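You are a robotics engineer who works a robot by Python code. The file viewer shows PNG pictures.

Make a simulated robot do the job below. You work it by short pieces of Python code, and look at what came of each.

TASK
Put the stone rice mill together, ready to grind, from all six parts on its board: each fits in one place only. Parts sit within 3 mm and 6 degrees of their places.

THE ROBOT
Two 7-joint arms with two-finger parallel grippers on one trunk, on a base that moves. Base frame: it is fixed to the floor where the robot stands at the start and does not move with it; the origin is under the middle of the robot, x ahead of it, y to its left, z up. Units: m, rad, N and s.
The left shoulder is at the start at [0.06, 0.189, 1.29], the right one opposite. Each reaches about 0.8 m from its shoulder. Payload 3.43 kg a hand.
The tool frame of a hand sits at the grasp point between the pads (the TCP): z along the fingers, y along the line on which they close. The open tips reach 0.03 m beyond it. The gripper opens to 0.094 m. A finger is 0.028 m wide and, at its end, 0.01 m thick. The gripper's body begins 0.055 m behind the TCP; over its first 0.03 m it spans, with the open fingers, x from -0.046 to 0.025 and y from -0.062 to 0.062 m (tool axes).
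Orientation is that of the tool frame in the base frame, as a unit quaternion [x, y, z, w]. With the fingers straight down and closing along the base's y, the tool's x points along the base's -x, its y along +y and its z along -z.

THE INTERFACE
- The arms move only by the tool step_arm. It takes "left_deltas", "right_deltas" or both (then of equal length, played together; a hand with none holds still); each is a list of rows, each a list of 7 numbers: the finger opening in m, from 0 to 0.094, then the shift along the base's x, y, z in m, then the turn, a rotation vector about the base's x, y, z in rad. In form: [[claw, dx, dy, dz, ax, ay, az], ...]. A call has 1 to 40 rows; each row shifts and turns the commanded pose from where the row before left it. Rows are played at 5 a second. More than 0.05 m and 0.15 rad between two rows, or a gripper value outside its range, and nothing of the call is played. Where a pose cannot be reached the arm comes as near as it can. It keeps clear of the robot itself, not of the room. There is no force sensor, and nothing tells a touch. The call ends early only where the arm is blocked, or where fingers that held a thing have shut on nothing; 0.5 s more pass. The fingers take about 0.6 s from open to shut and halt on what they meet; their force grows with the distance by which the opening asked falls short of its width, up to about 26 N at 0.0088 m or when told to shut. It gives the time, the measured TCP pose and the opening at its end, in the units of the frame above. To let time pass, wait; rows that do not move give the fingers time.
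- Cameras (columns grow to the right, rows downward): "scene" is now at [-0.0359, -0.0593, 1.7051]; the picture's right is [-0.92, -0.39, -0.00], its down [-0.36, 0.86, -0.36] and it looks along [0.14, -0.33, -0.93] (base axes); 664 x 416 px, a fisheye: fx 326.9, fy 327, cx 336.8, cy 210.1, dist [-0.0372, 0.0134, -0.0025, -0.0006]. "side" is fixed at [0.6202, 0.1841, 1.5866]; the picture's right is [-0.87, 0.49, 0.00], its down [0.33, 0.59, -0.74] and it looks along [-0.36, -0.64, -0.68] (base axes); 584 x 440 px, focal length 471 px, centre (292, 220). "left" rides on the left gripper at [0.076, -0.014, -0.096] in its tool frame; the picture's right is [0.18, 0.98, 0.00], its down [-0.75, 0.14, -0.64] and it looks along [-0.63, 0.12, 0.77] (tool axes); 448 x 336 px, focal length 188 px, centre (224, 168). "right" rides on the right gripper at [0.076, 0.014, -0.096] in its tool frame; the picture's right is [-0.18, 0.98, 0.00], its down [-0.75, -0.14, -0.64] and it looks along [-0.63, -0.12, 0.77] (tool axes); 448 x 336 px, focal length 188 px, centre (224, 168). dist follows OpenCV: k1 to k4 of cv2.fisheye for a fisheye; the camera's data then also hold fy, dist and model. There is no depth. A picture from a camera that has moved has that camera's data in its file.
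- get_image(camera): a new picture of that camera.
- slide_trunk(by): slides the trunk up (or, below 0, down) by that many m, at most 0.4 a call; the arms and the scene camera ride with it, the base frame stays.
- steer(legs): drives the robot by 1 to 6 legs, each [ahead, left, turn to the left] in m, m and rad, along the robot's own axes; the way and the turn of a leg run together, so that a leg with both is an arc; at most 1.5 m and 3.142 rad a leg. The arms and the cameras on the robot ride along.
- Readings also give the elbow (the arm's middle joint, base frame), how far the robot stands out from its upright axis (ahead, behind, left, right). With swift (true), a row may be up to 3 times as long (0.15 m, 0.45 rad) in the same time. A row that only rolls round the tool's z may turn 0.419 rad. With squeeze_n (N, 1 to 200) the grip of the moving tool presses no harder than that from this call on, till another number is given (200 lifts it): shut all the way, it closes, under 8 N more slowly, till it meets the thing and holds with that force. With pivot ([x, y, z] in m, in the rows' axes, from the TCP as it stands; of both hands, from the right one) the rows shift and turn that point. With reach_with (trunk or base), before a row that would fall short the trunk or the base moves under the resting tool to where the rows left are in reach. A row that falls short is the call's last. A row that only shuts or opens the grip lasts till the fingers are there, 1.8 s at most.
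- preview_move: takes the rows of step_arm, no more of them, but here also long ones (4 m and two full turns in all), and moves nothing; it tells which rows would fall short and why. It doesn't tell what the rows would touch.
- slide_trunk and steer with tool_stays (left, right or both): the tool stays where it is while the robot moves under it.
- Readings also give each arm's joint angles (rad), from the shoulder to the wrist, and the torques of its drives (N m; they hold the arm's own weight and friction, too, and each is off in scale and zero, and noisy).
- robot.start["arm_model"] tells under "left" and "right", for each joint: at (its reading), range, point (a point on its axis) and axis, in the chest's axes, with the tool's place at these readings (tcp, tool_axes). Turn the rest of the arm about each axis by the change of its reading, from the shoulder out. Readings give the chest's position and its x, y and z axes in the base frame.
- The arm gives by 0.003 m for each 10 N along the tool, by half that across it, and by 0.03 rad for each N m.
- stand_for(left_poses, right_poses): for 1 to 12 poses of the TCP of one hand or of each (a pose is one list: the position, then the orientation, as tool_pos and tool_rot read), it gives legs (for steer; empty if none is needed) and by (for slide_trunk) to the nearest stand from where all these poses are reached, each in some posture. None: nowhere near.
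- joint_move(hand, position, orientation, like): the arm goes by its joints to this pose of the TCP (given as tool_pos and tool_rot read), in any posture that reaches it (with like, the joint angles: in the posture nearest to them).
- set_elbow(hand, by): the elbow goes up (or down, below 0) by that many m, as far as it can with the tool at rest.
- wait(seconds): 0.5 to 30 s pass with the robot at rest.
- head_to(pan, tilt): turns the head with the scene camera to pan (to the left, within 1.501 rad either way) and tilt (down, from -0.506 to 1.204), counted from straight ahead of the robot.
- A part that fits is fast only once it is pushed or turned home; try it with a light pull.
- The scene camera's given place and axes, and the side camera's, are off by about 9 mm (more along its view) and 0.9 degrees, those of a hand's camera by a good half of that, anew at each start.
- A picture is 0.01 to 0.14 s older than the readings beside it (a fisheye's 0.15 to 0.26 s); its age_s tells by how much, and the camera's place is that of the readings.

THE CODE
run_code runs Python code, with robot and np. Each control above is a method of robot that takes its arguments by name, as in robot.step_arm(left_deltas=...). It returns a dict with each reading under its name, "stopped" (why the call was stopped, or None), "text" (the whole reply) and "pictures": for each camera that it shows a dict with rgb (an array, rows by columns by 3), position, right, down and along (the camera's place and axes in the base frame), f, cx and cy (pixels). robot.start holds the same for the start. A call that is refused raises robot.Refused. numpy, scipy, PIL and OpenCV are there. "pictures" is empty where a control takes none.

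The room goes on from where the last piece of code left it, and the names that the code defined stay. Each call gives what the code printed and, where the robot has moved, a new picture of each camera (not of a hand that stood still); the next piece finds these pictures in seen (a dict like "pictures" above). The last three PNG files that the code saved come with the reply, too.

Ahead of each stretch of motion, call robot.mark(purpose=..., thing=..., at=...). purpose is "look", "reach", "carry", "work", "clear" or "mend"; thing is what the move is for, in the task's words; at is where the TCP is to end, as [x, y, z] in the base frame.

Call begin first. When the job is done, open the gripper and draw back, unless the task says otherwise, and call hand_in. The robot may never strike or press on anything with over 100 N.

Request:
begin()

```text
The code runs in /workdir/runs/start0.
time_s: 0.0
left_tool_pos: [0.3483, -0.0256, 1.1502]
left_tool_rot: [0.0, 1.0, 0.001, -0.001]
left_finger_gap: 0.0938
left_joint angles: [-0.635, 0.347, 0.234, 1.925, 0.002, 0.634, 0.635]
left_joint torques: [-0.21, -14.5, -11.77, -3.3, 0.01, 0.04, 0.0]
left_elbow: [0.1975, 0.085, 1.5522]
right_tool_pos: [0.0701, -0.65, 1.0937]
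right_tool_rot: [-0.001, 1.0, 0.001, 0.0]
right_finger_gap: 0.0941
right_joint angles: [1.55, 0.805, 0.033, 1.588, 0.0, 0.716, -1.55]
right_joint torques: [-0.01, -14.22, -7.85, -4.43, 0.02, 0.16, -0.05]
right_elbow: [0.0662, -0.4464, 1.4832]
trunk travel left (down, up): [-0.862, 0.128]
robot x, y, heading: [0.0006, 0.0053, -0.004]
stands out: [0.404, 0.23, 0.278, 0.712]
chest position: [0.0005, -0.0023, 1.2905]
chest axes: [[1.0, 0.0, -0.0003], [0.0, 1.0, 0.0021], [0.0003, -0.0021, 1.0]]
head pan, tilt: [-1.171, 1.201]
at 0 s; pictures: scene, right, left, side
```

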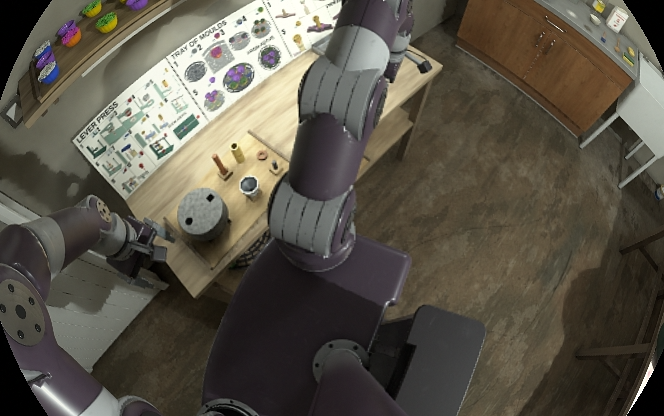

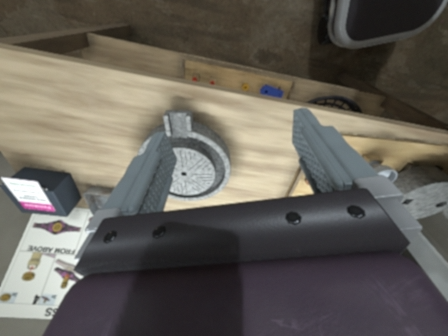

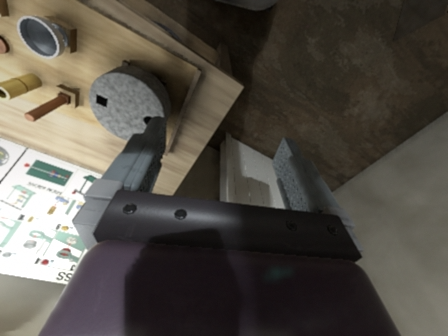

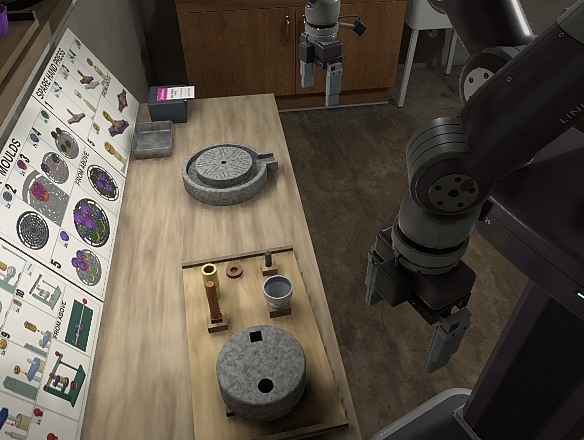

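```python
from PIL import Image
import os, json
print(os.getcwd(), os.listdir('.'))
S=robot.start
print(S.keys())
print(S['text'])
for k,v in S['pictures'].items():
    print(k,{a:(b if a!='rgb' else b.shape) for a,b in v.items()})
print(S['arm_model'])
def crop(p,box,s,name):
    im=Image.fromarray(p['rgb']).crop(box); im=im.resize((int(im.width*s),int(im.height*s)),Image.LANCZOS); im.save(name)
P=S['pictures']
crop(P['side'],(170,230,360,440),5,'a.png')
crop(P['side'],(120,70,300,220),6,'b.png')
crop(P['scene'],(150,120,310,280),6,'c.png')
```

```text
/workdir/runs/start0 ['now.json', '.link', '.new', '.mark', '.shown', 'printed.txt', 'pics']
dict_keys(['stopped', 'text', 'time_s', 'left_tool_pos', 'left_tool_rot', 'left_finger_gap', 'left_joint angles', 'left_joint torques', 'left_elbow', 'right_tool_pos', 'right_tool_rot', 'right_finger_gap', 'right_joint angles', 'right_joint torques', 'right_elbow', 'trunk travel left (down, up)', 'robot x, y, heading', 'stands out', 'chest position', 'chest axes', 'head pan, tilt', 'pictures', 'arm_model'])
time_s: 0.0
left_tool_pos: [0.3483, -0.0256, 1.1502]
left_tool_rot: [0.0, 1.0, 0.001, -0.001]
left_finger_gap: 0.0938
left_joint angles: [-0.635, 0.347, 0.234, 1.925, 0.002, 0.634, 0.635]
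left_joint torques: [-0.21, -14.5, -11.77, -3.3, 0.01, 0.04, 0.0]
left_elbow: [0.1975, 0.085, 1.5522]
right_tool_pos: [0.0701, -0.65, 1.0937]
right_tool_rot: [-0.001, 1.0, 0.001, 0.0]
right_finger_gap: 0.0941
right_joint angles: [1.55, 0.805, 0.033, 1.588, 0.0, 0.716, -1.55]
right_joint torques: [-0.01, -14.22, -7.85, -4.43, 0.02, 0.16, -0.05]
right_elbow: [0.0662, -0.4464, 1.4832]
trunk travel left (down, up): [-0.862, 0.128]
robot x, y, heading: [0.0006, 0.0053, -0.004]
stands out: [0.404, 0.23, 0.278, 0.712]
chest position: [0.0005, -0.0023, 1.2905]
chest axes: [[1.0, 0.0, -0.0003], [0.0, 1.0, 0.0021], [0.0003, -0.0021, 1.0]]
head pan, tilt: [-1.171, 1.201]
scene {'position': array([-0.0359, -0.0593,  1.7051]), 'right': array([-9.214e-01, -3.887e-01, -5.000e-04]), 'down': array([-0.3624,  0.8595, -0.3605]), 'along': array([ 0.1405, -0.3319, -0.9328]), 'f': 326.9, 'cx': 336.8, 'cy': 210.1, 'fy': 327.0, 'dist': array([-0.0372,  0.0134, -0.0025, -0.0006]), 'model': 'fisheye', 'age_s': 0.163, 'rgb': (416, 664, 3)}
right {'position': array([-0.0068, -0.6359,  1.1883]), 'right': array([1.840e-01, 9.829e-01, 6.000e-04]), 'down': array([ 0.7526, -0.1413,  0.6432]), 'along': array([ 0.6323, -0.1179, -0.7657]), 'f': 187.5, 'cx': 224.0, 'cy': 168.0, 'age_s': 0.027, 'rgb': (336, 448, 3)}
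left {'position': array([ 0.273 , -0.041 ,  1.2469]), 'right': array([-0.1848,  0.9828,  0.0017]), 'down': array([0.754 , 0.1407, 0.6416]), 'along': array([ 0.6304,  0.1199, -0.767 ]), 'f': 187.5, 'cx': 224.0, 'cy': 168.0, 'age_s': 0.042, 'rgb': (336, 448, 3)}
side {'position': array([0.6202, 0.1841, 1.5866]), 'right': array([-0.8691,  0.4946,  0.    ]), 'down': array([ 0.3348,  0.5884, -0.736 ]), 'along': array([-0.364 , -0.6397, -0.677 ]), 'f': 471.4, 'cx': 292.0, 'cy': 220.0, 'age_s': 0.118, 'rgb': (440, 584, 3)}
{'left': {'at': [-0.636, 0.34802, 0.23457, 1.92527, 0.0014, 0.63303, 0.63478], 'range': [[-2.25147, 2.25147], [-0.31416, 2.70526], [-0.45379, 1.65806], [0.03491, 2.56563], [-2.86234, 2.86234], [-2.00713, 0.95993], [-3.00197, 3.00197]], 'point': [[0.0596, 0.1913, -0.1], [0.0595, 0.1915, 0.0], [0.1031, 0.1596, 0.1494], [0.1966, 0.0908, 0.263], [0.2603, 0.0436, 0.2139], [0.348, -0.0214, 0.0659], [0.348, -0.0216, -0.0041]], 'axis': [[-0.0003, 0.0021, 1.0], [0.594, 0.8044, -0.0014], [0.594, 0.8044, -0.0014], [0.594, 0.8044, -0.0014], [-0.4766, 0.3534, 0.8049], [0.5931, 0.8051, -0.0023], [-0.0004, 0.0031, 1.0]], 'slides': [False, False, False, False, False, False, False], 'tcp': [0.348, -0.022, -0.1391], 'tool_axes': [[-1.0, 0.0001, -0.0004], [0.0001, 1.0, -0.0031], [0.0004, -0.0031, -1.0]]}, 'right': {'at': [1.55003, 0.80442, 0.03264, 1.5886, -0.00017, 0.71471, -1.55003], 'range': [[-2.25147, 2.25147], [-0.31416, 2.70526], [-0.45379, 1.65806], [0.03491, 2.56563], [-2.86234, 2.86234], [-2.00713, 0.95993], [-3.00197, 3.00197]], 'point': [[0.0596, -0.1864, -0.0992], [0.0595, -0.1862, 0.0008], [0.0619, -0.3003, 0.1111], [0.0648, -0.4412, 0.192], [0.0665, -0.5243, 0.1496], [0.0691, -0.6452, 0.0111], [0.0691, -0.6455, -0.0589]], 'axis': [[0.0003, -0.0021, -1.0], [0.9998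, 0.0208, 0.0003], [0.9998, 0.0208, 0.0003], [0.9998, 0.0208, 0.0003], [0.0139, -0.6577, -0.7532], [0.9998, 0.0209, 0.0002], [0.0003, -0.0032, -1.0]], 'slides': [False, False, False, False, False, False, False], 'tcp': [0.0692, -0.6459, -0.1939], 'tool_axes': [[-1.0, -0.0001, -0.0003], [-0.0001, 1.0, -0.0032], [0.0003, -0.0032, -1.0]]}}
at 0 s; pictures: a.png, b.png, c.png
```

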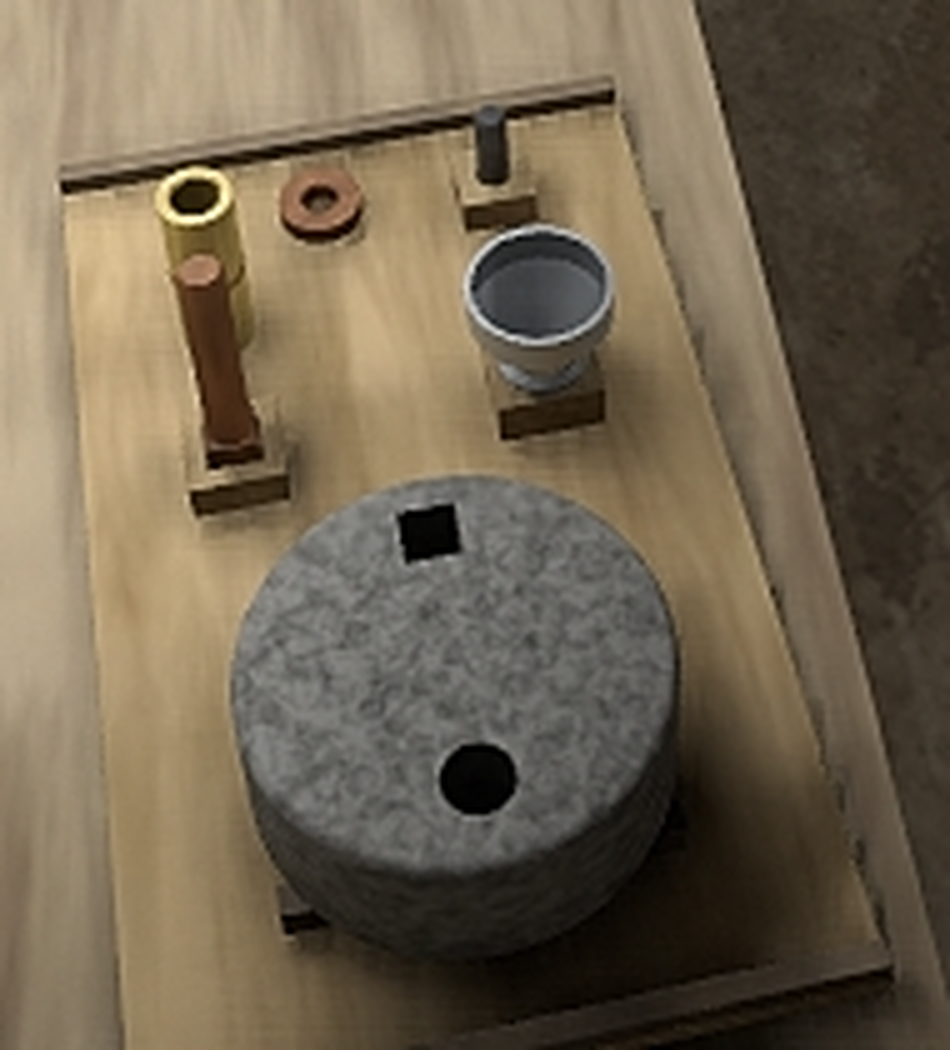

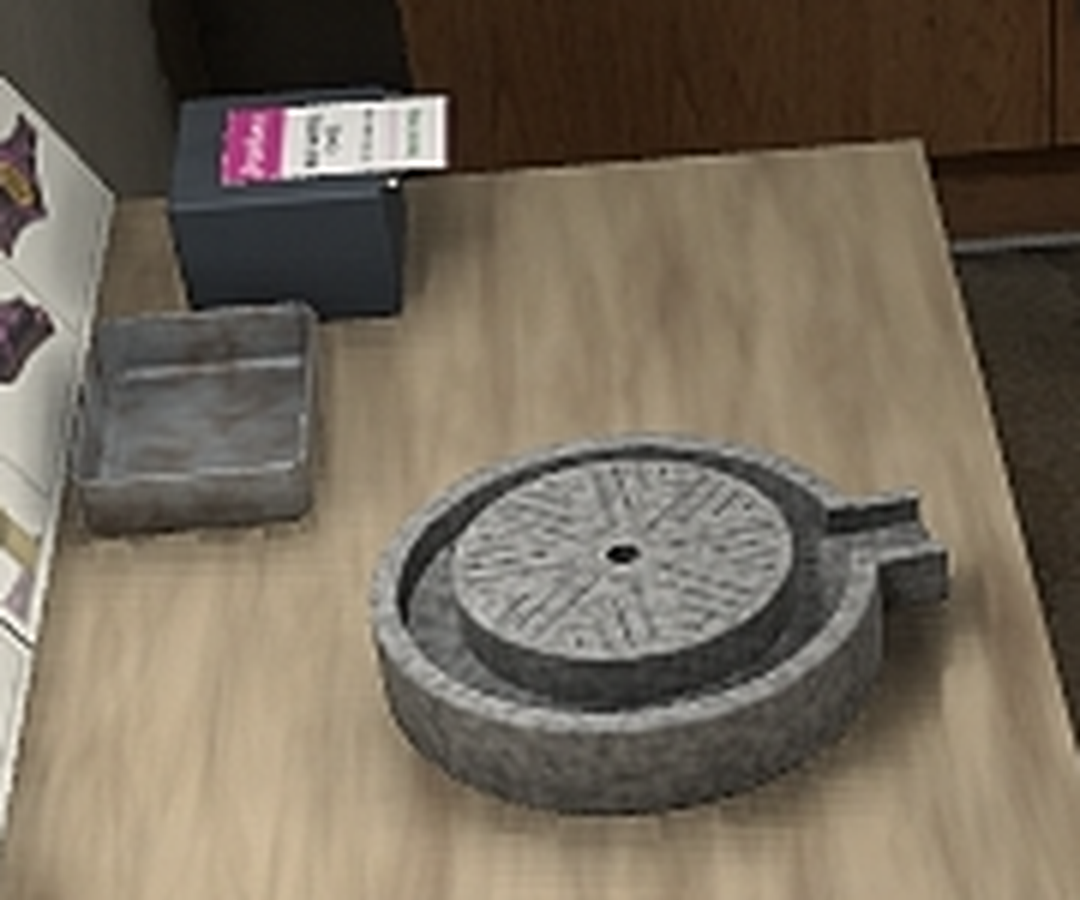

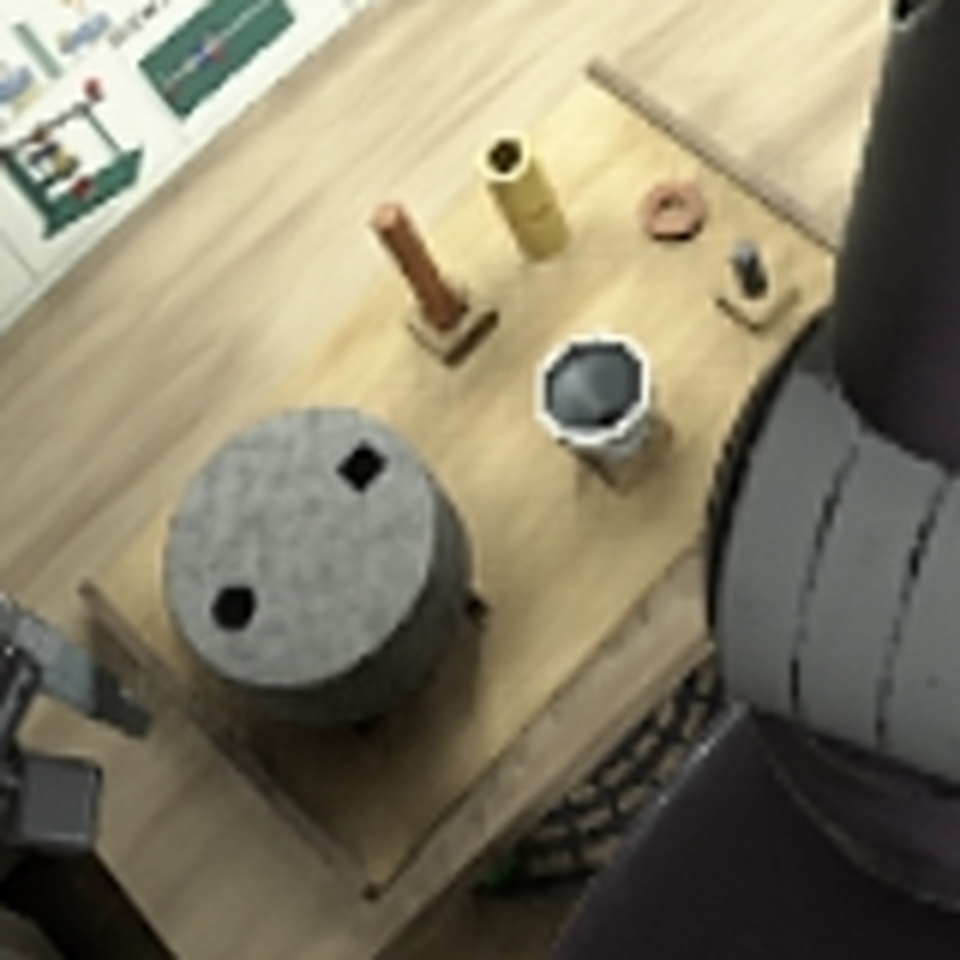

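```python
import cv2
from scipy.spatial.transform import Rotation as Rot
from scipy.optimize import least_squares
from PIL import ImageDraw
np.set_printoptions(precision=4,suppress=True,linewidth=150)
def Rm(p): return np.array([p['right'],p['down'],p['along']]).T
def ray(p,u,v):
    if p.get('model')=='fisheye':
        K=np.array([[p['f'],0,p['cx']],[0,p['fy'],p['cy']],[0,0,1.]])
        x,y=cv2.fisheye.undistortPoints(np.array([[[u,v]]],float),K,np.array(p['dist'],float))[0,0]
    else:
        x,y=(u-p['cx'])/p['f'],(v-p['cy'])/p['f']
    d=Rm(p)@np.array([x,y,1.]); return d/np.linalg.norm(d)
def proj(p,X):
    X=np.atleast_2d(X); c=(X-p['position'])@Rm(p)
    if p.get('model')=='fisheye':
        r=np.hypot(c[:,0],c[:,1]); th=np.arctan2(r,c[:,2]); k=p['dist']
        td=th*(1+k[0]*th**2+k[1]*th**4+k[2]*th**6+k[3]*th**8)
        return np.c_[p['cx']+p['f']*td*c[:,0]/r,p['cy']+p['fy']*td*c[:,1]/r]
    return np.c_[p['cx']+p['f']*c[:,0]/c[:,2],p['cy']+p['f']*c[:,1]/c[:,2]]
def tri(obs):
    A=np.zeros((3,3));b=np.zeros(3)
    for p,u,v in obs:
        d=ray(p,u,v);M=np.eye(3)-np.outer(d,d);A+=M;b+=M@p['position']
    X=np.linalg.solve(A,b)
    return X,[np.round(proj(p,X)[0]-[u,v],1) for p,u,v in obs]
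def onz(p,u,v,z):
    d=ray(p,u,v); return p['position']+d*(z-p['position'][2])/d[2]
P0={k:dict(v) for k,v in P.items()}
crop(P['left'],(0,0,220,170),5,'a.png')
crop(P['right'],(130,90,260,220),7,'b.png')
crop(P['scene'],(60,0,360,210),4,'c.png')
```

```text
at 0 s; pictures: a.png, b.png, c.png
```

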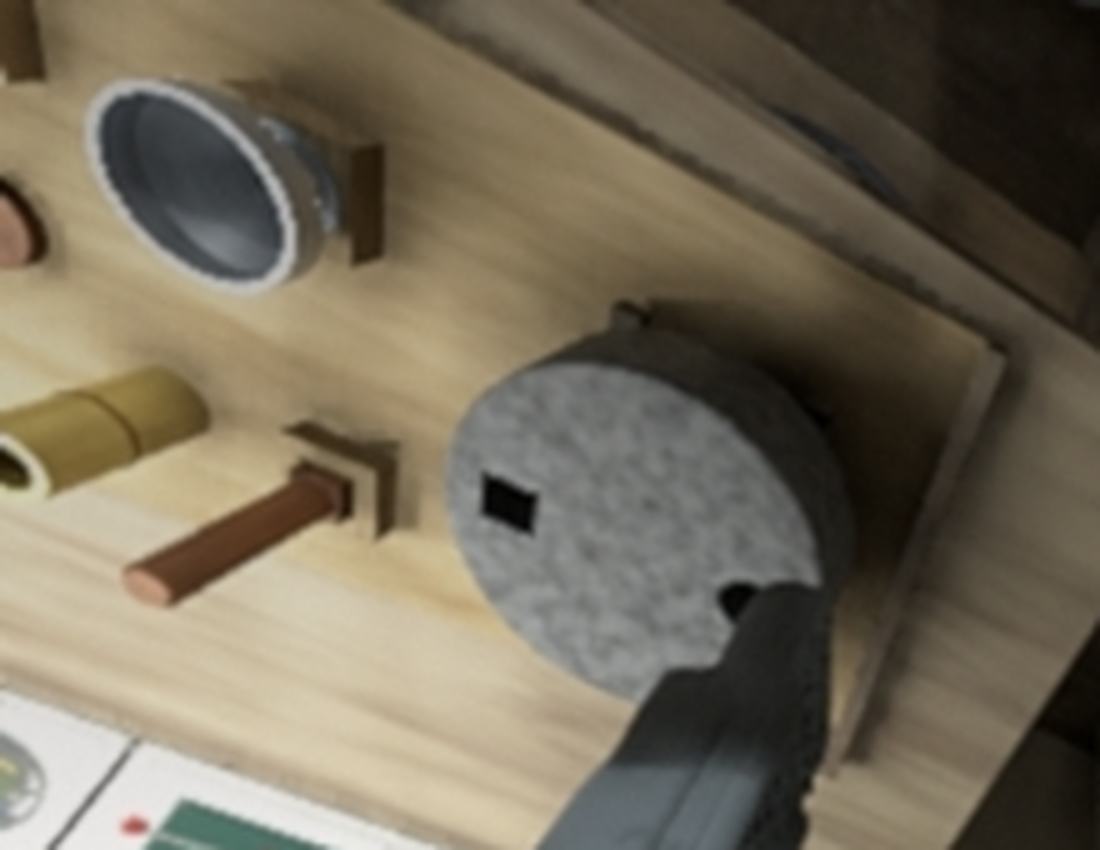

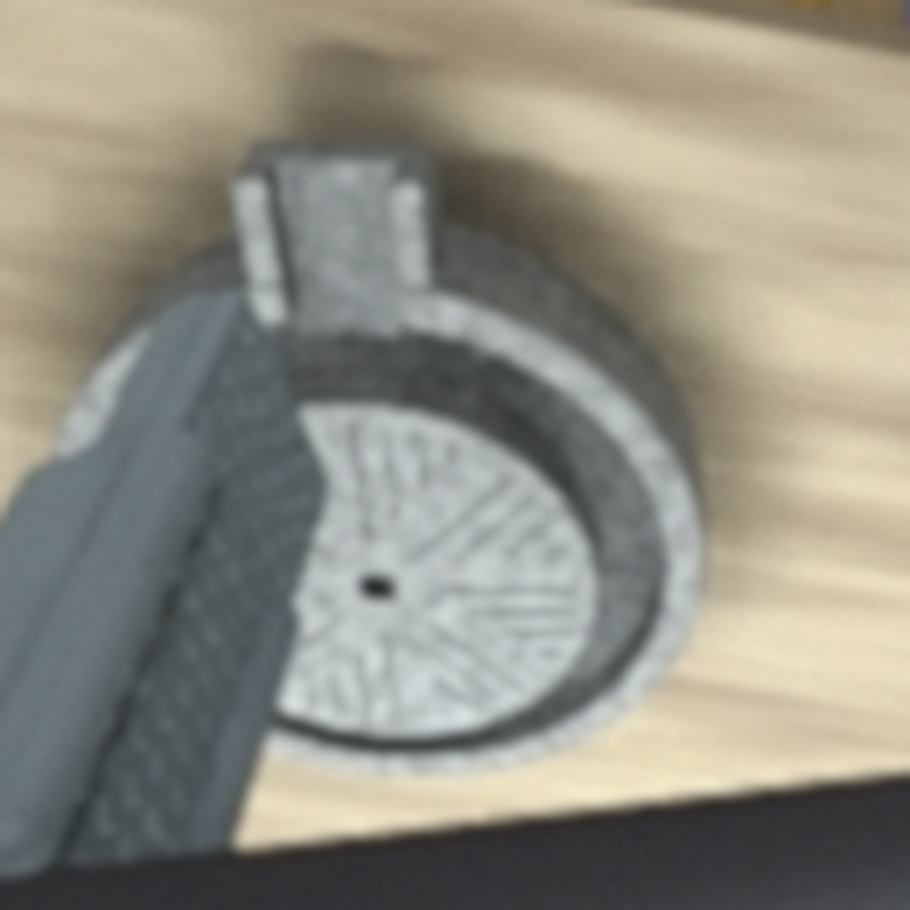

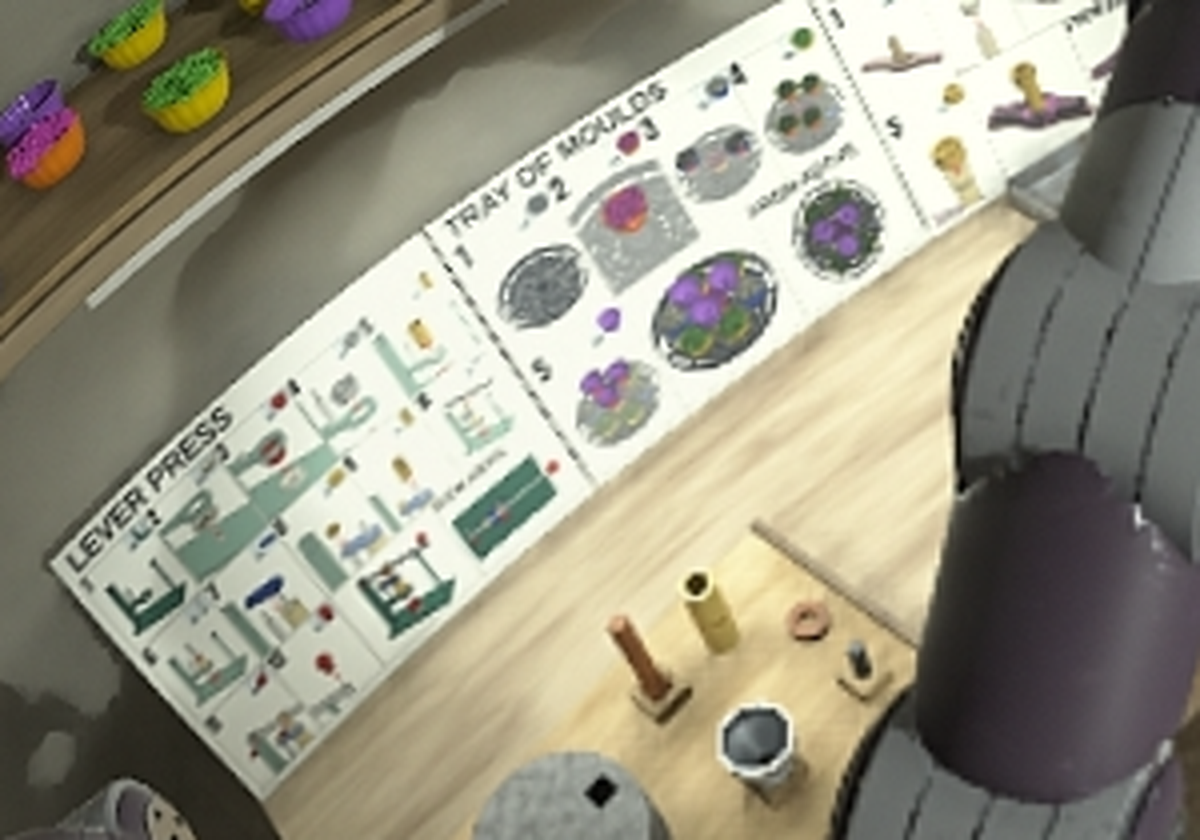

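```python
sd=lambda x,y:(P0['side'],170+x/5,230+y/5)
sb=lambda x,y:(P0['side'],120+x/6,70+y/6)
sc=lambda x,y:(P0['scene'],150+x/6,120+y/6)
lf=lambda x,y:(P0['left'],x/5,y/5)
rt=lambda x,y:(P0['right'],130+x/7,90+y/7)
F={'sq':[sd(429,532),sc(361,466),lf(509,502)],
'round':[sd(478,779),sc(234,608),lf(745,604)],
'pegtop':[sd(199,269),sc(387,217),lf(148,584)],
'sleevetop':[sd(195,196),sc(505,156)],
'washer':[sd(320,199),sc(673,208)],
'pintop':[sd(490,114),sc(744,249)],
'funnel':[sd(539,285),sc(594,388),lf(193,187)],
'hole':[sb(621,553),rt(376,587)],
'spout1':[sb(917,494),rt(237,180)],
'spout2':[sb(946,553),rt(422,180)],
'batA':[sd(60,167),sc(590,65)],
'batC':[sd(892,962),sc(371,892),lf(1003,352)],
}
for k,o in F.items(): print(k,*tri(o))
```

```text
sq [ 0.4443 -0.2472  0.8855] [array([1.2, 1.3]), array([-0.5, -1.4]), array([ 0. , -0.9])]
round [ 0.4708 -0.1588  0.8845] [array([1.4, 0.9]), array([-0.5, -2. ]), array([ 1.2, -1. ])]
pegtop [ 0.4782 -0.3557  0.9307] [array([1.7, 2.1]), array([-0.5, -1.6]), array([-0.7, -0.7])]
sleevetop [ 0.4578 -0.4223  0.8949] [array([1.2, 1.3]), array([-0.1, -1.1])]
washer [ 0.3943 -0.4601  0.8203] [array([1.1, 1.1]), array([-0.1, -1. ])]
pintop [ 0.3259 -0.4313  0.8649] [array([0.8, 0.8]), array([-0.1, -0.8])]
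funnel [ 0.3573 -0.3306  0.8768] [array([0.6, 1.5]), array([-0.8, -1.2]), array([-1.2, -2.5])]
hole [ 0.2721 -0.7882  0.8549] [array([0.9, 1. ]), array([-0.8,  1.2])]
spout1 [ 0.1285 -0.7826  0.8418] [array([0.8, 0.6]), array([-0.7,  1.2])]
spout2 [ 0.1388 -0.7324  0.8428] [array([1.3, 0.8]), array([-1.1,  1.8])]
batA [ 0.4856 -0.525   0.8262] [array([1.7, 1.7]), array([-0.2, -1.5])]
batC [ 0.3691 -0.0692  0.8141] [array([0. , 1.3]), array([-1.2, -1.8]), array([ 1.1, -3.2])]
at 0 s; pictures: none, as the robot has not moved
```

```python
s=P0['side']
print('stone top edge',[onz(*sd(x,y),0.885) for x,y in [(232,690),(679,660),(450,476),(460,872)]])
a,b=onz(*sd(232,690),.885),onz(*sd(679,660),.885);print(np.linalg.norm(a-b),(a+b)/2)
def wd(f,x1,y1,x2,y2,z): return round(np.linalg.norm(onz(*f(x1,y1),z)-onz(*f(x2,y2),z)),4)
print('round',wd(sd,440,779,517,779,.885),'sq',wd(sd,400,536,459,528,.885),'peg',wd(sd,176,270,222,270,.93),'sleeve',wd(sd,156,196,234,196,.895),wd(sd,170,196,220,196,.895),'washer',wd(sd,279,200,362,200,.82),wd(sd,302,200,338,200,.82),'pin',wd(sd,475,130,506,130,.86),'funnel',wd(sd,464,287,614,283,.877),'hole',wd(sb,605,553,638,553,.855),'lower',wd(sb,454,560,792,555,.855),'base',wd(sb,372,590,880,580,.843))
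print('stone bottom front', onz(*sd(470,962),.825), onz(*sd(460,872),.885))
for u,v in [(274,94),(362,438),(140,103),(82,438)]: print(onz(s,u,v,.80))
c=P0['scene']
for u,v in [(196,297),(443,66),(126,200),(295,56)]: print(onz(c,u,v,.80))
print(tri([(P0['left'],243,87),(c,196,297)]), tri([(s,274,94),(c,443,66)]))
crop(P['scene'],(0,0,664,416),2,'a.png')
crop(P['side'],(0,0,584,440),2,'b.png')
```

```text
stone top edge [array([ 0.5279, -0.2287,  0.885 ]), array([ 0.3949, -0.1656,  0.885 ]), array([ 0.4281, -0.2679,  0.885 ]), array([ 0.491 , -0.1366,  0.885 ])]
0.14716643713762204 [ 0.4614 -0.1972  0.885 ]
round 0.0245 sq 0.0205 peg 0.0165 sleeve 0.0304 0.0195 washer 0.0358 0.0155 pin 0.013 funnel 0.0578 hole 0.0145 lower 0.1484 base 0.2238
stone bottom front [ 0.4909 -0.1353  0.825 ] [ 0.491  -0.1366  0.885 ]
[-0.0682 -1.1521  0.8   ]
[ 0.3587 -0.0433  0.8   ]
[ 0.3547 -1.32    0.8   ]
[ 0.7578 -0.2705  0.8   ]
[0.3764 0.0333 0.8   ]
[-0.0563 -1.1416  0.8   ]
[ 0.811  -0.1238  0.8   ]
[ 0.5192 -0.9355  0.8   ]
(array([0.4247, 0.0436, 0.6936]), [array([0.2, 0.1]), array([ 0.1, -0.1])]) (array([-0.0556, -1.1264,  0.814 ]), [array([0.2, 0.3]), array([ 0. , -0.2])])
at 0 s; pictures: a.png, b.png
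```

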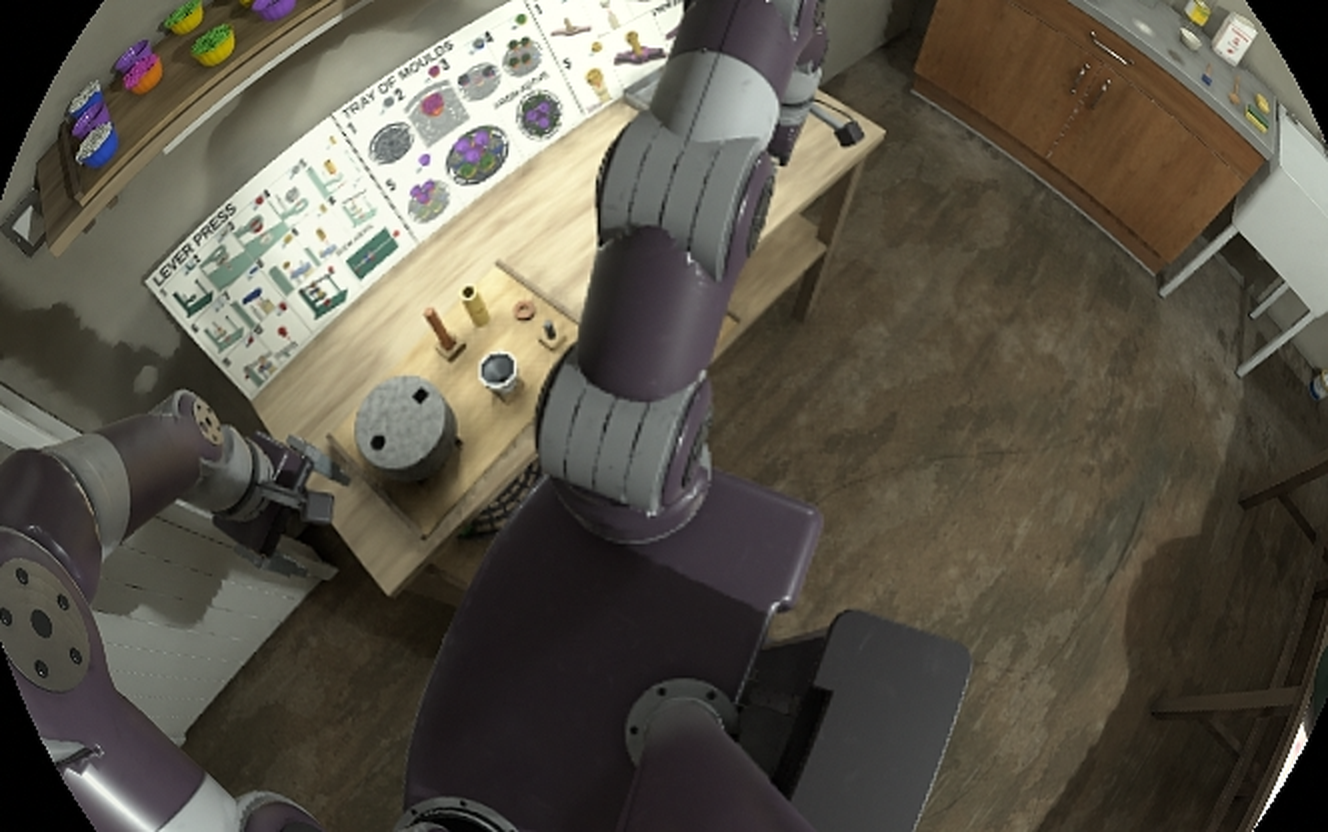

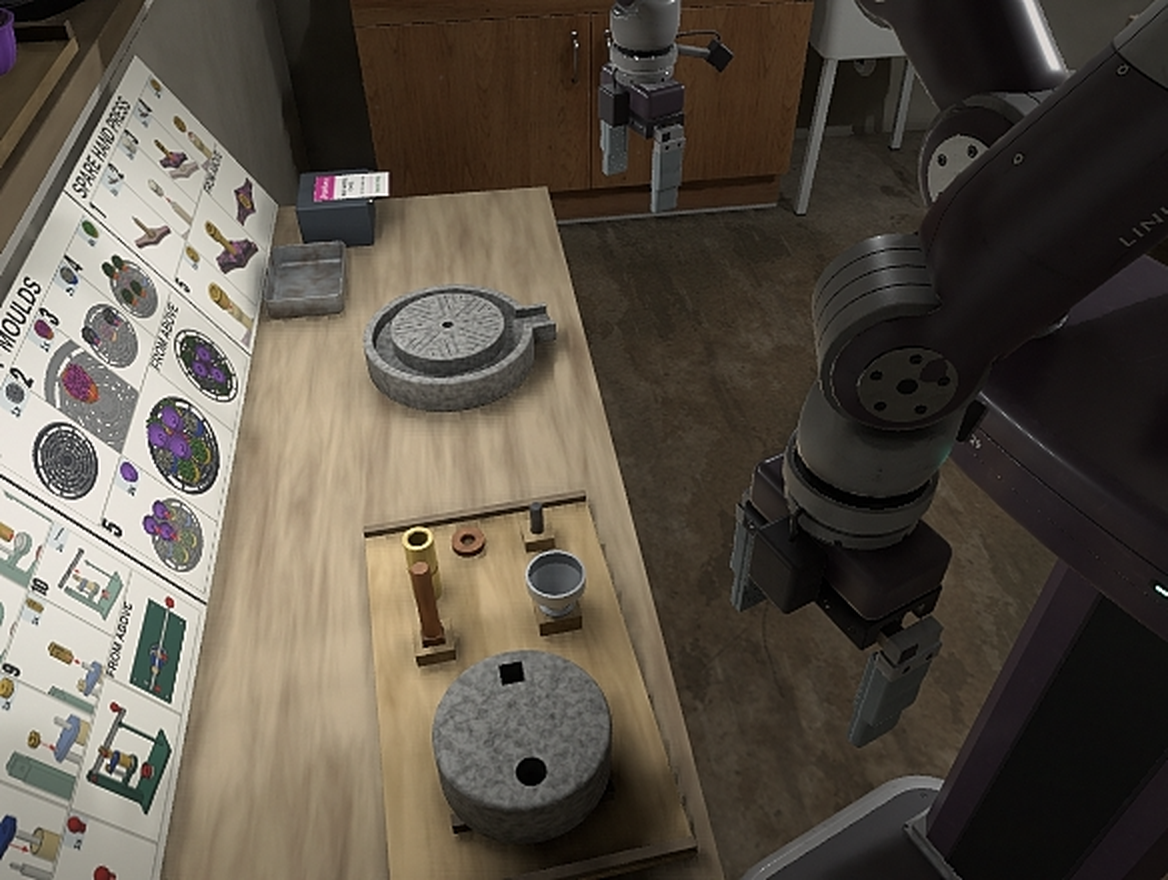

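```python
H=-0.352
nv=np.array([np.cos(H),np.sin(H),0]); tv=np.array([-np.sin(H),np.cos(H),0]); zv=np.array([0,0,1.])
NT=lambda X:np.array([X@nv,X@tv,X[2]])
W=lambda n,t,z:n*nv+t*tv+z*zv
for z in (.15,.25,.35):
    print(z,'scene',onz(c,422,305,z),onz(c,486,322,z),onz(c,385,320,z),'right',onz(P0['right'],332,45,z),onz(P0['right'],446,28,z),'left',onz(P0['left'],275,8,z),'side',onz(s,455,388,z),onz(s,385,425,z))
print('shelf', [NT(onz(c,25,125,z)) for z in (1.2,1.3,1.4)],[NT(onz(c,172,8,z)) for z in (1.2,1.3,1.4)],[NT(onz(s,38,22,z)) for z in (1.2,1.3,1.4)])
for k,o in F.items(): print(k,NT(tri(o)[0]))
def tool(yaw,tilt=0.):
    # fingers down; tool -x points along heading yaw; tilt leans the finger tips toward that heading
    return Rot.from_euler('z',yaw)*Rot.from_euler('y',-tilt)*Rot.from_quat([0,1,0,0])
def pose(p,R): return list(map(float,p))+list(map(float,R.as_quat()))
print(tool(0,.3).as_matrix())
AM=S['arm_model']
def fk(h,q):
    m=AM[h];R=np.eye(3);t=np.zeros(3);pts=[];axs=[]
    for i in range(7):
        p=R@np.array(m['point'][i])+t;a=R@np.array(m['axis'][i]);a/=np.linalg.norm(a);pts.append(p);axs.append(a)
        Q=Rot.from_rotvec(a*(q[i]-m['at'][i])).as_matrix();R=Q@R;t=Q@(t-p)+p
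    return R@np.array(m['tcp'])+t,R@np.array(m['tool_axes']).T,np.array(pts),np.array(axs)
print(np.linalg.norm(np.diff(fk('left',AM['left']['at'])[2],axis=0),axis=1))
print(fk('left',[0,1.57,0,0.035,0,0,0]))
```

```text
0.15 scene [-0.3721 -0.3197  0.15  ] [-0.7319 -0.3472  0.15  ] [-0.2277 -0.1884  0.15  ] right [ 0.2071 -0.1628  0.15  ] [0.2335 0.3241 0.15  ] left [0.2202 0.182  0.15  ] side [-0.2136 -0.212   0.15  ] [ 0.0585 -0.2283  0.15  ]
0.25 scene [-0.3505 -0.303   0.25  ] [-0.6871 -0.3287  0.25  ] [-0.2154 -0.1801  0.25  ] right [ 0.1865 -0.2084  0.25  ] [0.2104 0.2317 0.25  ] left [0.225  0.1617 0.25  ] side [-0.1556 -0.1844  0.25  ] [ 0.0976 -0.1996  0.25  ]
0.35 scene [-0.3288 -0.2862  0.35  ] [-0.6424 -0.3102  0.35  ] [-0.2031 -0.1718  0.35  ] right [ 0.1659 -0.254   0.35  ] [0.1872 0.1392 0.35  ] left [0.2298 0.1413 0.35  ] side [-0.0976 -0.1569  0.35  ] [ 0.1367 -0.1709  0.35  ]
shelf [array([1.0614, 0.2635, 1.2   ]), array([0.8487, 0.1978, 1.3   ]), array([0.6359, 0.1322, 1.4   ])] [array([ 0.9834, -0.358 ,  1.2   ]), array([ 0.7861, -0.3006,  1.3   ]), array([ 0.5888, -0.2432,  1.4   ])] [array([ 0.9008, -0.7643,  1.2   ]), array([ 0.8019, -0.4666,  1.3   ]), array([ 0.7031, -0.1689,  1.4   ])]
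sq [ 0.5022 -0.0788  0.8855]
round [0.4966 0.0133 0.8845]
pegtop [ 0.5715 -0.169   0.9307]
sleevetop [ 0.5753 -0.2385  0.8949]
washer [ 0.5288 -0.2959  0.8203]
pintop [ 0.4547 -0.2925  0.8649]
funnel [ 0.4494 -0.1871  0.8768]
hole [ 0.5271 -0.6461  0.8549]
spout1 [ 0.3904 -0.6903  0.8418]
spout2 [ 0.3828 -0.6397  0.8428]
batA [ 0.6369 -0.3254  0.8262]
batC [0.3704 0.0623 0.8141]
[[-0.9553  0.      0.2955]
 [ 0.      1.      0.    ]
 [-0.2955  0.     -0.9553]]
[0.1    0.1589 0.1624 0.0933 0.1839 0.07  ]
(array([ 0.8535,  0.1914, -0.0159]), array([[-0.0339,  0.0001,  0.9994],
       [-0.0021,  1.    , -0.0001],
       [-0.9994, -0.0021, -0.0339]]), array([[ 0.0596,  0.1913, -0.1   ],
       [ 0.0595,  0.1915,  0.    ],
       [ 0.2184,  0.1915,  0.0001],
       [ 0.3771,  0.1914, -0.0344],
       [ 0.4648,  0.1914, -0.0027],
       [ 0.6486,  0.1914, -0.0088],
       [ 0.7186,  0.1914, -0.0113]]), array([[-0.0003,  0.0021,  1.    ],
       [ 0.0001,  1.    , -0.002 ],
       [ 0.0001,  1.    , -0.002 ],
       [ 0.0001,  1.    , -0.002 ],
       [-0.9994,  0.0002,  0.0339],
       [ 0.0001,  1.    , -0.002 ],
       [-0.9994,  0.0001,  0.0339]]))
at 0 s; pictures: none, as the robot has not moved
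```

```python
def ik(h,p,R,stand,q0=None):
    n0,t0,cz=stand
    Rz=Rot.from_euler('z',H).as_matrix()
    pl=Rz.T@(p-W(n0,t0,cz));Rl=Rz.T@R.as_matrix()
    lo,hi=np.array(AM[h]['range']).T
    best=None
    rng=np.random.default_rng(0)
    for k in range(6):
        q=np.array([0,.9,.3,1.2,0,.6,0.]) if k==0 else np.clip(np.array([0,.9,.3,1.2,0,.3,0.])+rng.normal(size=7)*[.4,.3,.3,.3,1,.6,1.2],lo+.1,hi-.1)
        def f(x):
            a,b,_,_=fk(h,x);return np.r_[(a-pl)*10,Rot.from_matrix(b@Rl.T).as_rotvec(),(x-q)*1e-3]
        r=least_squares(f,q,bounds=(lo+.03,hi-.03))
        e=np.linalg.norm(r.fun[:6])
        if best is None or e<best[0]: best=(e,r.x)
        if e<1e-3:break
    return round(best[0],3),np.round(best[1],2)
for stand in [(.05,-.33,1.29),(.05,-.33,1.21),(.05,-.33,1.15)]:
    print(stand)
    for nm,h,p,R in [('pin','right',W(.455,-.292,.877),tool(H)),('washer','right',W(.529,-.296,.843),tool(H)),('mill','right',W(.527,-.646,.885),tool(H)),
      ('peg','right',W(.571,-.169,.91),tool(H+.5,.35)),('sleeve','right',W(.575,-.238,.88),tool(H+.4,.35)),('funnel','right',W(.449,-.187,.885),tool(H+.4,0)),('sleevehi','right',W(.527,-.70,1.1),tool(H,.35)),
      ('stL','left',W(.5,.03,.875),tool(H-np.pi/2,.45)),('stR','right',W(.5,-.082,.875),tool(H+np.pi/2,.45)),
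      ('mL','left',W(.527,-.59,.91),tool(H-np.pi/2,.45)),('mR','right',W(.527,-.70,.91),tool(H+np.pi/2,.45)),('mRh','right',W(.527,-.70,.96),tool(H+np.pi/2,.45)),('midL','left',W(.5,-.14,.96),tool(H-np.pi/2,.45))]:
        print(' ',nm,*ik(h,p,R,stand))
```

```text
(0.05, -0.33, 1.29)
  pin 0.0 [-0.58  1.08  0.49  1.27  0.01  0.3   0.57]
  washer 0.0 [-0.48  1.39  0.3   0.94  0.    0.52  0.48]
  mill 0.0 [ 0.3   1.12  0.44  1.19  0.    0.39 -0.31]
  peg 0.0 [-0.67  1.32  0.28  0.87 -0.17  0.34  0.31]
  sleeve 0.0 [-0.56  1.24  0.46  0.89 -0.26  0.2   0.41]
  funnel 0.0 [-0.77  1.24  0.34  1.05  0.    0.52  0.37]
  sleevehi 0.0 [ 0.49  0.32  0.74  1.45  0.48  0.36 -0.91]
  stL 0.0 [ 0.58  1.25  0.52  0.84  0.5   0.86 -2.54]
  stR 0.0 [-0.72  1.52  0.33  0.48  0.63  0.59 -1.34]
  mL 0.0 [-0.71  1.66  0.05  0.47  0.52  0.73 -1.2 ]
  mR 0.0 [ 0.58  1.35  0.2   0.98  0.47  0.93 -2.5 ]
  mRh 0.0 [ 0.58  1.28  0.01  1.23  0.47  0.93 -2.5 ]
  midL 0.0 [ 0.22  0.62  1.04  1.01  0.71  0.71 -2.39]
(0.05, -0.33, 1.21)
  pin 0.0 [-0.58  0.84  0.49  1.44  0.01  0.37  0.57]
  washer 0.0 [-0.48  1.12  0.35  1.13  0.    0.54  0.48]
  mill 0.0 [ 0.3   0.89  0.44  1.36  0.    0.46 -0.3 ]
  peg 0.0 [-0.67  1.07  0.31  1.03 -0.15  0.39  0.29]
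  sleeve 0.0 [-0.56  1.    0.46  1.1  -0.22  0.24  0.37]
  funnel 0.0 [-0.77  1.    0.35  1.21  0.    0.58  0.37]
  sleevehi 0.0 [ 0.49  0.29  0.44  1.63  0.34  0.5  -0.77]
  stL 0.0 [ 0.58  0.99  0.55  1.03  0.48  0.89 -2.52]
  stR 0.0 [-0.72  1.18  0.47  0.68  0.63  0.59 -1.34]
  mL 0.0 [-0.71  1.3   0.22  0.67  0.53  0.71 -1.22]
  mR 0.0 [ 0.58  1.09  0.26  1.12 -2.69 -0.98  0.68]
  mRh 0.0 [ 0.58  0.97  0.26  1.18 -2.7  -1.04  0.71]
  midL 0.0 [ 0.22  0.45  0.87  1.28  0.66  0.76 -2.33]
(0.05, -0.33, 1.15)
  pin 0.0 [-0.58  0.69  0.45  1.54  0.    0.46  0.57]
  washer 0.0 [-0.48  0.95  0.35  1.24  0.    0.6   0.48]
  mill 0.0 [ 0.3   0.74  0.4   1.45  0.    0.55 -0.3 ]
  peg 0.0 [-0.67  0.94  0.29  1.11 -0.12  0.46  0.27]
  sleeve 0.0 [-0.56  0.86  0.41  1.22 -0.18  0.3   0.32]
  funnel 0.0 [-0.77  0.85  0.34  1.3   0.    0.66  0.37]
  sleevehi 0.0 [ 0.49  0.25  0.31  1.64  0.27  0.66 -0.68]
  stL 0.0 [ 0.58  0.87  0.44  1.22  0.47  0.93 -2.5 ]
  stR 0.0 [-0.72  1.02  0.46  0.83  0.6   0.62 -1.3 ]
  mL 0.0 [-0.71  1.15  0.23  0.77  0.5   0.75 -1.18]
  mR 0.0 [ 0.58  0.94  0.26  1.19 -2.71 -1.05  0.72]
  mRh 0.0 [ 0.58  0.84  0.24  1.22 -2.73 -1.13  0.76]
  midL 0.0 [ 0.22  0.37  0.71  1.44  0.61  0.83 -2.25]
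at 0 s; pictures: none, as the robot has not moved
```

```python
x0,y0,h0=S['robot x, y, heading']
d=Rot.from_euler('z',-h0).apply(W(.04,-.33,0)-np.array([x0,y0,0])); th=H-h0
leg=Rot.from_euler('z',-th/2).apply(d)/(np.sin(th/2)/(th/2))
print(leg,th)
robot.mark(purpose='reach',thing='parts of the rice mill on the board',at=[0.326,-0.431,0.877])
r=robot.steer(legs=[[float(leg[0]),float(leg[1]),float(th)]])
print(r['text'])
robot.mark(purpose='look',thing='rice mill and its board',at=list(map(float,r['right_tool_pos'])))
r=robot.head_to(pan=0.0,tilt=1.0)
print(r['text']); last=r
```

```text
[-0.0175 -0.339   0.    ] -0.348
time_s: 2.9
left_tool_pos: [0.2424, -0.4792, 1.15]
left_tool_rot: [0.174, 0.985, 0.001, 0.0]
left_finger_gap: 0.0938
left_joint angles: [-0.637, 0.349, 0.234, 1.923, 0.0, 0.635, 0.637]
left_joint torques: [0.6, -14.6, -11.29, -3.17, 0.07, -0.02, -0.08]
left_elbow: [0.1422, -0.3185, 1.5526]
right_tool_pos: [-0.2336, -0.9704, 1.0924]
right_tool_rot: [0.173, 0.985, 0.001, 0.0]
right_finger_gap: 0.0941
right_joint angles: [1.55, 0.808, 0.031, 1.585, 0.0, 0.717, -1.55]
right_joint torques: [-0.11, -14.69, -7.78, -4.22, 0.03, 0.14, -0.06]
right_elbow: [-0.1683, -0.7758, 1.4756]
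trunk travel left (down, up): [-0.862, 0.128]
robot x, y, heading: [-0.0747, -0.3331, -0.352]
stands out: [0.404, 0.244, 0.277, 0.714]
chest position: [-0.0762, -0.3369, 1.2899]
chest axes: [[0.9398, -0.3419, -0.0003], [0.3419, 0.9397, 0.0031], [-0.0007, -0.0031, 1.0]]
head pan, tilt: [-1.171, 1.201]
time_s: 4.7
left_tool_pos: [0.243, -0.478, 1.15]
left_tool_rot: [0.174, 0.985, 0.001, 0.0]
left_finger_gap: 0.0938
left_joint angles: [-0.635, 0.349, 0.234, 1.925, 0.0, 0.634, 0.635]
left_joint torques: [-0.34, -14.37, -11.36, -3.61, 0.08, 0.02, -0.05]
left_elbow: [0.1392, -0.3164, 1.5523]
right_tool_pos: [-0.2335, -0.9684, 1.0931]
right_tool_rot: [0.173, 0.985, 0.0, 0.0]
right_finger_gap: 0.0941
right_joint angles: [1.55, 0.806, 0.031, 1.587, 0.0, 0.717, -1.55]
right_joint torques: [-0.06, -14.19, -8.04, -4.34, 0.02, 0.17, -0.05]
right_elbow: [-0.1675, -0.7737, 1.4811]
trunk travel left (down, up): [-0.862, 0.128]
robot x, y, heading: [-0.0746, -0.3331, -0.352]
stands out: [0.404, 0.244, 0.278, 0.713]
chest position: [-0.077, -0.3372, 1.2889]
chest axes: [[0.9398, -0.3418, -0.0004], [0.3418, 0.9398, 0.0021], [-0.0004, -0.0021, 1.0]]
head pan, tilt: [-0.002, 0.998]
at 5 s; pictures: scene, right, left, side
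```

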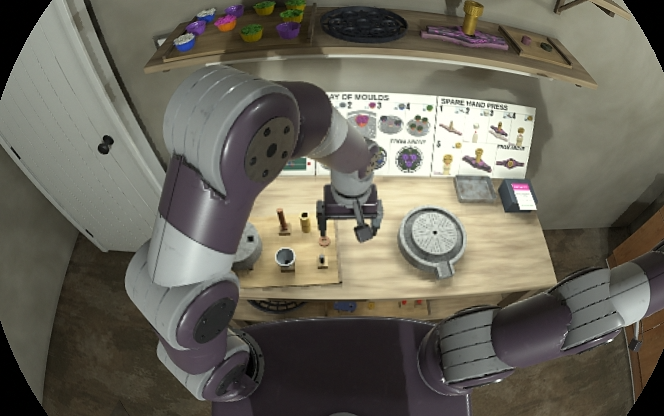

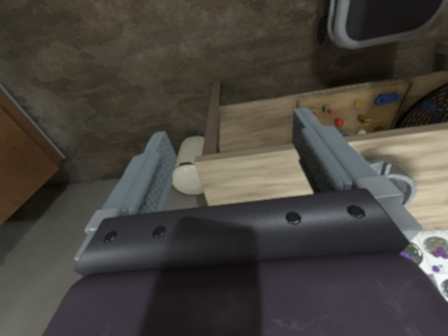

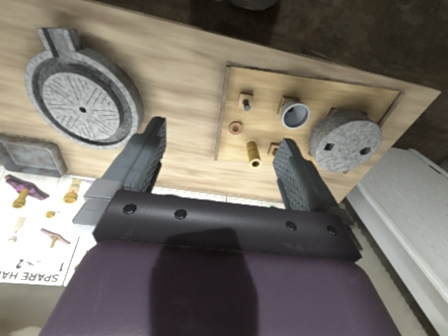

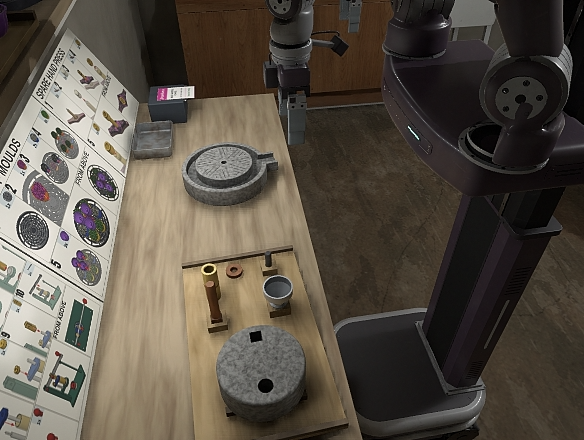

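```python
from scipy.spatial.transform import Slerp
V={}   # all views by name
def keep(tag,r,pics=None):
    for k,p in (pics or r['pictures']).items():
        p=dict(p);p['cam']=k
        if k in('left','right'): p['tp']=np.array(r[k+'_tool_pos']);p['tr']=Rot.from_quat(r[k+'_tool_rot']);p['gap']=r[k+'_finger_gap']
        V[tag+'_'+k]=p
keep('s0',S); keep('s1',last,seen)
CMD={h:[np.array(last[h+'_tool_pos']),Rot.from_quat(last[h+'_tool_rot']),0.094] for h in('left','right')}
def curve(pts,rad):
    # polyline with rounded corners, densely sampled
    pts=[np.array(p,float) for p in pts];out=[pts[0]]
    for i in range(1,len(pts)-1):
        a,b,c_=pts[i-1],pts[i],pts[i+1]
        la,lc=np.linalg.norm(a-b),np.linalg.norm(c_-b)
        ra,rc=min(rad,la*.5),min(rad,lc*.5)
        p0,p2=b+(a-b)/la*ra,b+(c_-b)/lc*rc
        out+=[(1-u)**2*p0+2*u*(1-u)*b+u*u*p2 for u in np.linspace(0,1,12)]
    out.append(pts[-1]);out=np.array(out)
    sl=np.r_[0,np.cumsum(np.linalg.norm(np.diff(out,axis=0),axis=1))]
    return out,sl
def ease(N):
    w=np.minimum(1,np.minimum(np.arange(1,N+1),np.arange(N,0,-1))/3.);return np.r_[0,np.cumsum(w)]/w.sum()
def plan(h,pts,R=None,g=None,v=.04,w=.13,N=None,rad=.05,rw=(0,1),gw=(0,1)):
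    p0,R0,g0=CMD[h];R=R0 if R is None else R;g=g0 if g is None else g
    out,sl=curve([p0]+list(pts),rad);rv=(R*R0.inv()).as_rotvec()
    if N is None:
        N=1
        while np.diff(ease(N)).max()*max(sl[-1]/v,np.linalg.norm(rv)/(rw[1]-rw[0])/w)>1:N+=1
    u=ease(N);Pp=np.array([np.interp(u*sl[-1],sl,out[:,k]) for k in range(3)]).T
    ur=np.clip((u-rw[0])/(rw[1]-rw[0]),0,1);ug=np.clip((u-gw[0])/(gw[1]-gw[0]),0,1)
    rows=[[float(np.clip(g0+(g-g0)*ug[i+1],0,.094))]+list(map(float,Pp[i+1]-Pp[i]))+list(map(float,rv*(ur[i+1]-ur[i]))) for i in range(N)]
    return rows,[Pp[-1],R,g]
LOG={}
def report(r):
    print('t',r['time_s'],'stopped',r['stopped'],'chest',NT(np.array(r['chest position'])))
    for h in('left','right'):
        p=np.array(r[h+'_tool_pos']);R=Rot.from_quat(r[h+'_tool_rot'])
        print(h,'ntz',NT(p),'err mm',np.round(NT(p-CMD[h][0])*1e3,1),'rot err',NT((R*CMD[h][1].inv()).as_rotvec()),'gap',r[h+'_finger_gap'],'\n   q',r[h+'_joint angles'],'tau',r[h+'_joint torques'])
def run(tag,left=None,right=None,**kw):
    global last
    a={}
    if left:a['left_deltas']=left[0]
    if right:a['right_deltas']=right[0]
    r=robot.step_arm(**a,**kw)
    if left:CMD['left']=left[1]
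    if right:CMD['right']=right[1]
    last=r;LOG[tag]=r;report(r)
    if r['stopped']:print(r['text'])
    return r
def snap(tag,cams=('right','left','scene','side')):
    for k in cams:
        q=robot.get_image(camera=k); keep(tag,last,q['pictures'])
def pv(left=None,right=None):
    a={}
    if left:a['left_deltas']=left[0]
    if right:a['right_deltas']=right[0]
    print(robot.preview_move(**a)['text'])
pr=plan('right',[W(.445,-.30,.99)],tool(H),.05)
pl=plan('left',[W(.49,.06,1.04)],tool(H-np.pi/2,.3),N=len(pr[0]))
print(len(pr[0]));pv(pl,pr)
q=robot.get_image(camera='left');print(q['text'],q.keys())
crop(V['s1_left'],(200,50,400,190),6,'a.png');crop(V['s1_scene'],(225,190,475,290),5,'b.png')
```

```text
22
every row is in reach
taken dict_keys(['stopped', 'text', 'taken', 'pictures'])
at 5 s; pictures: scene, side, a.png, b.png
```

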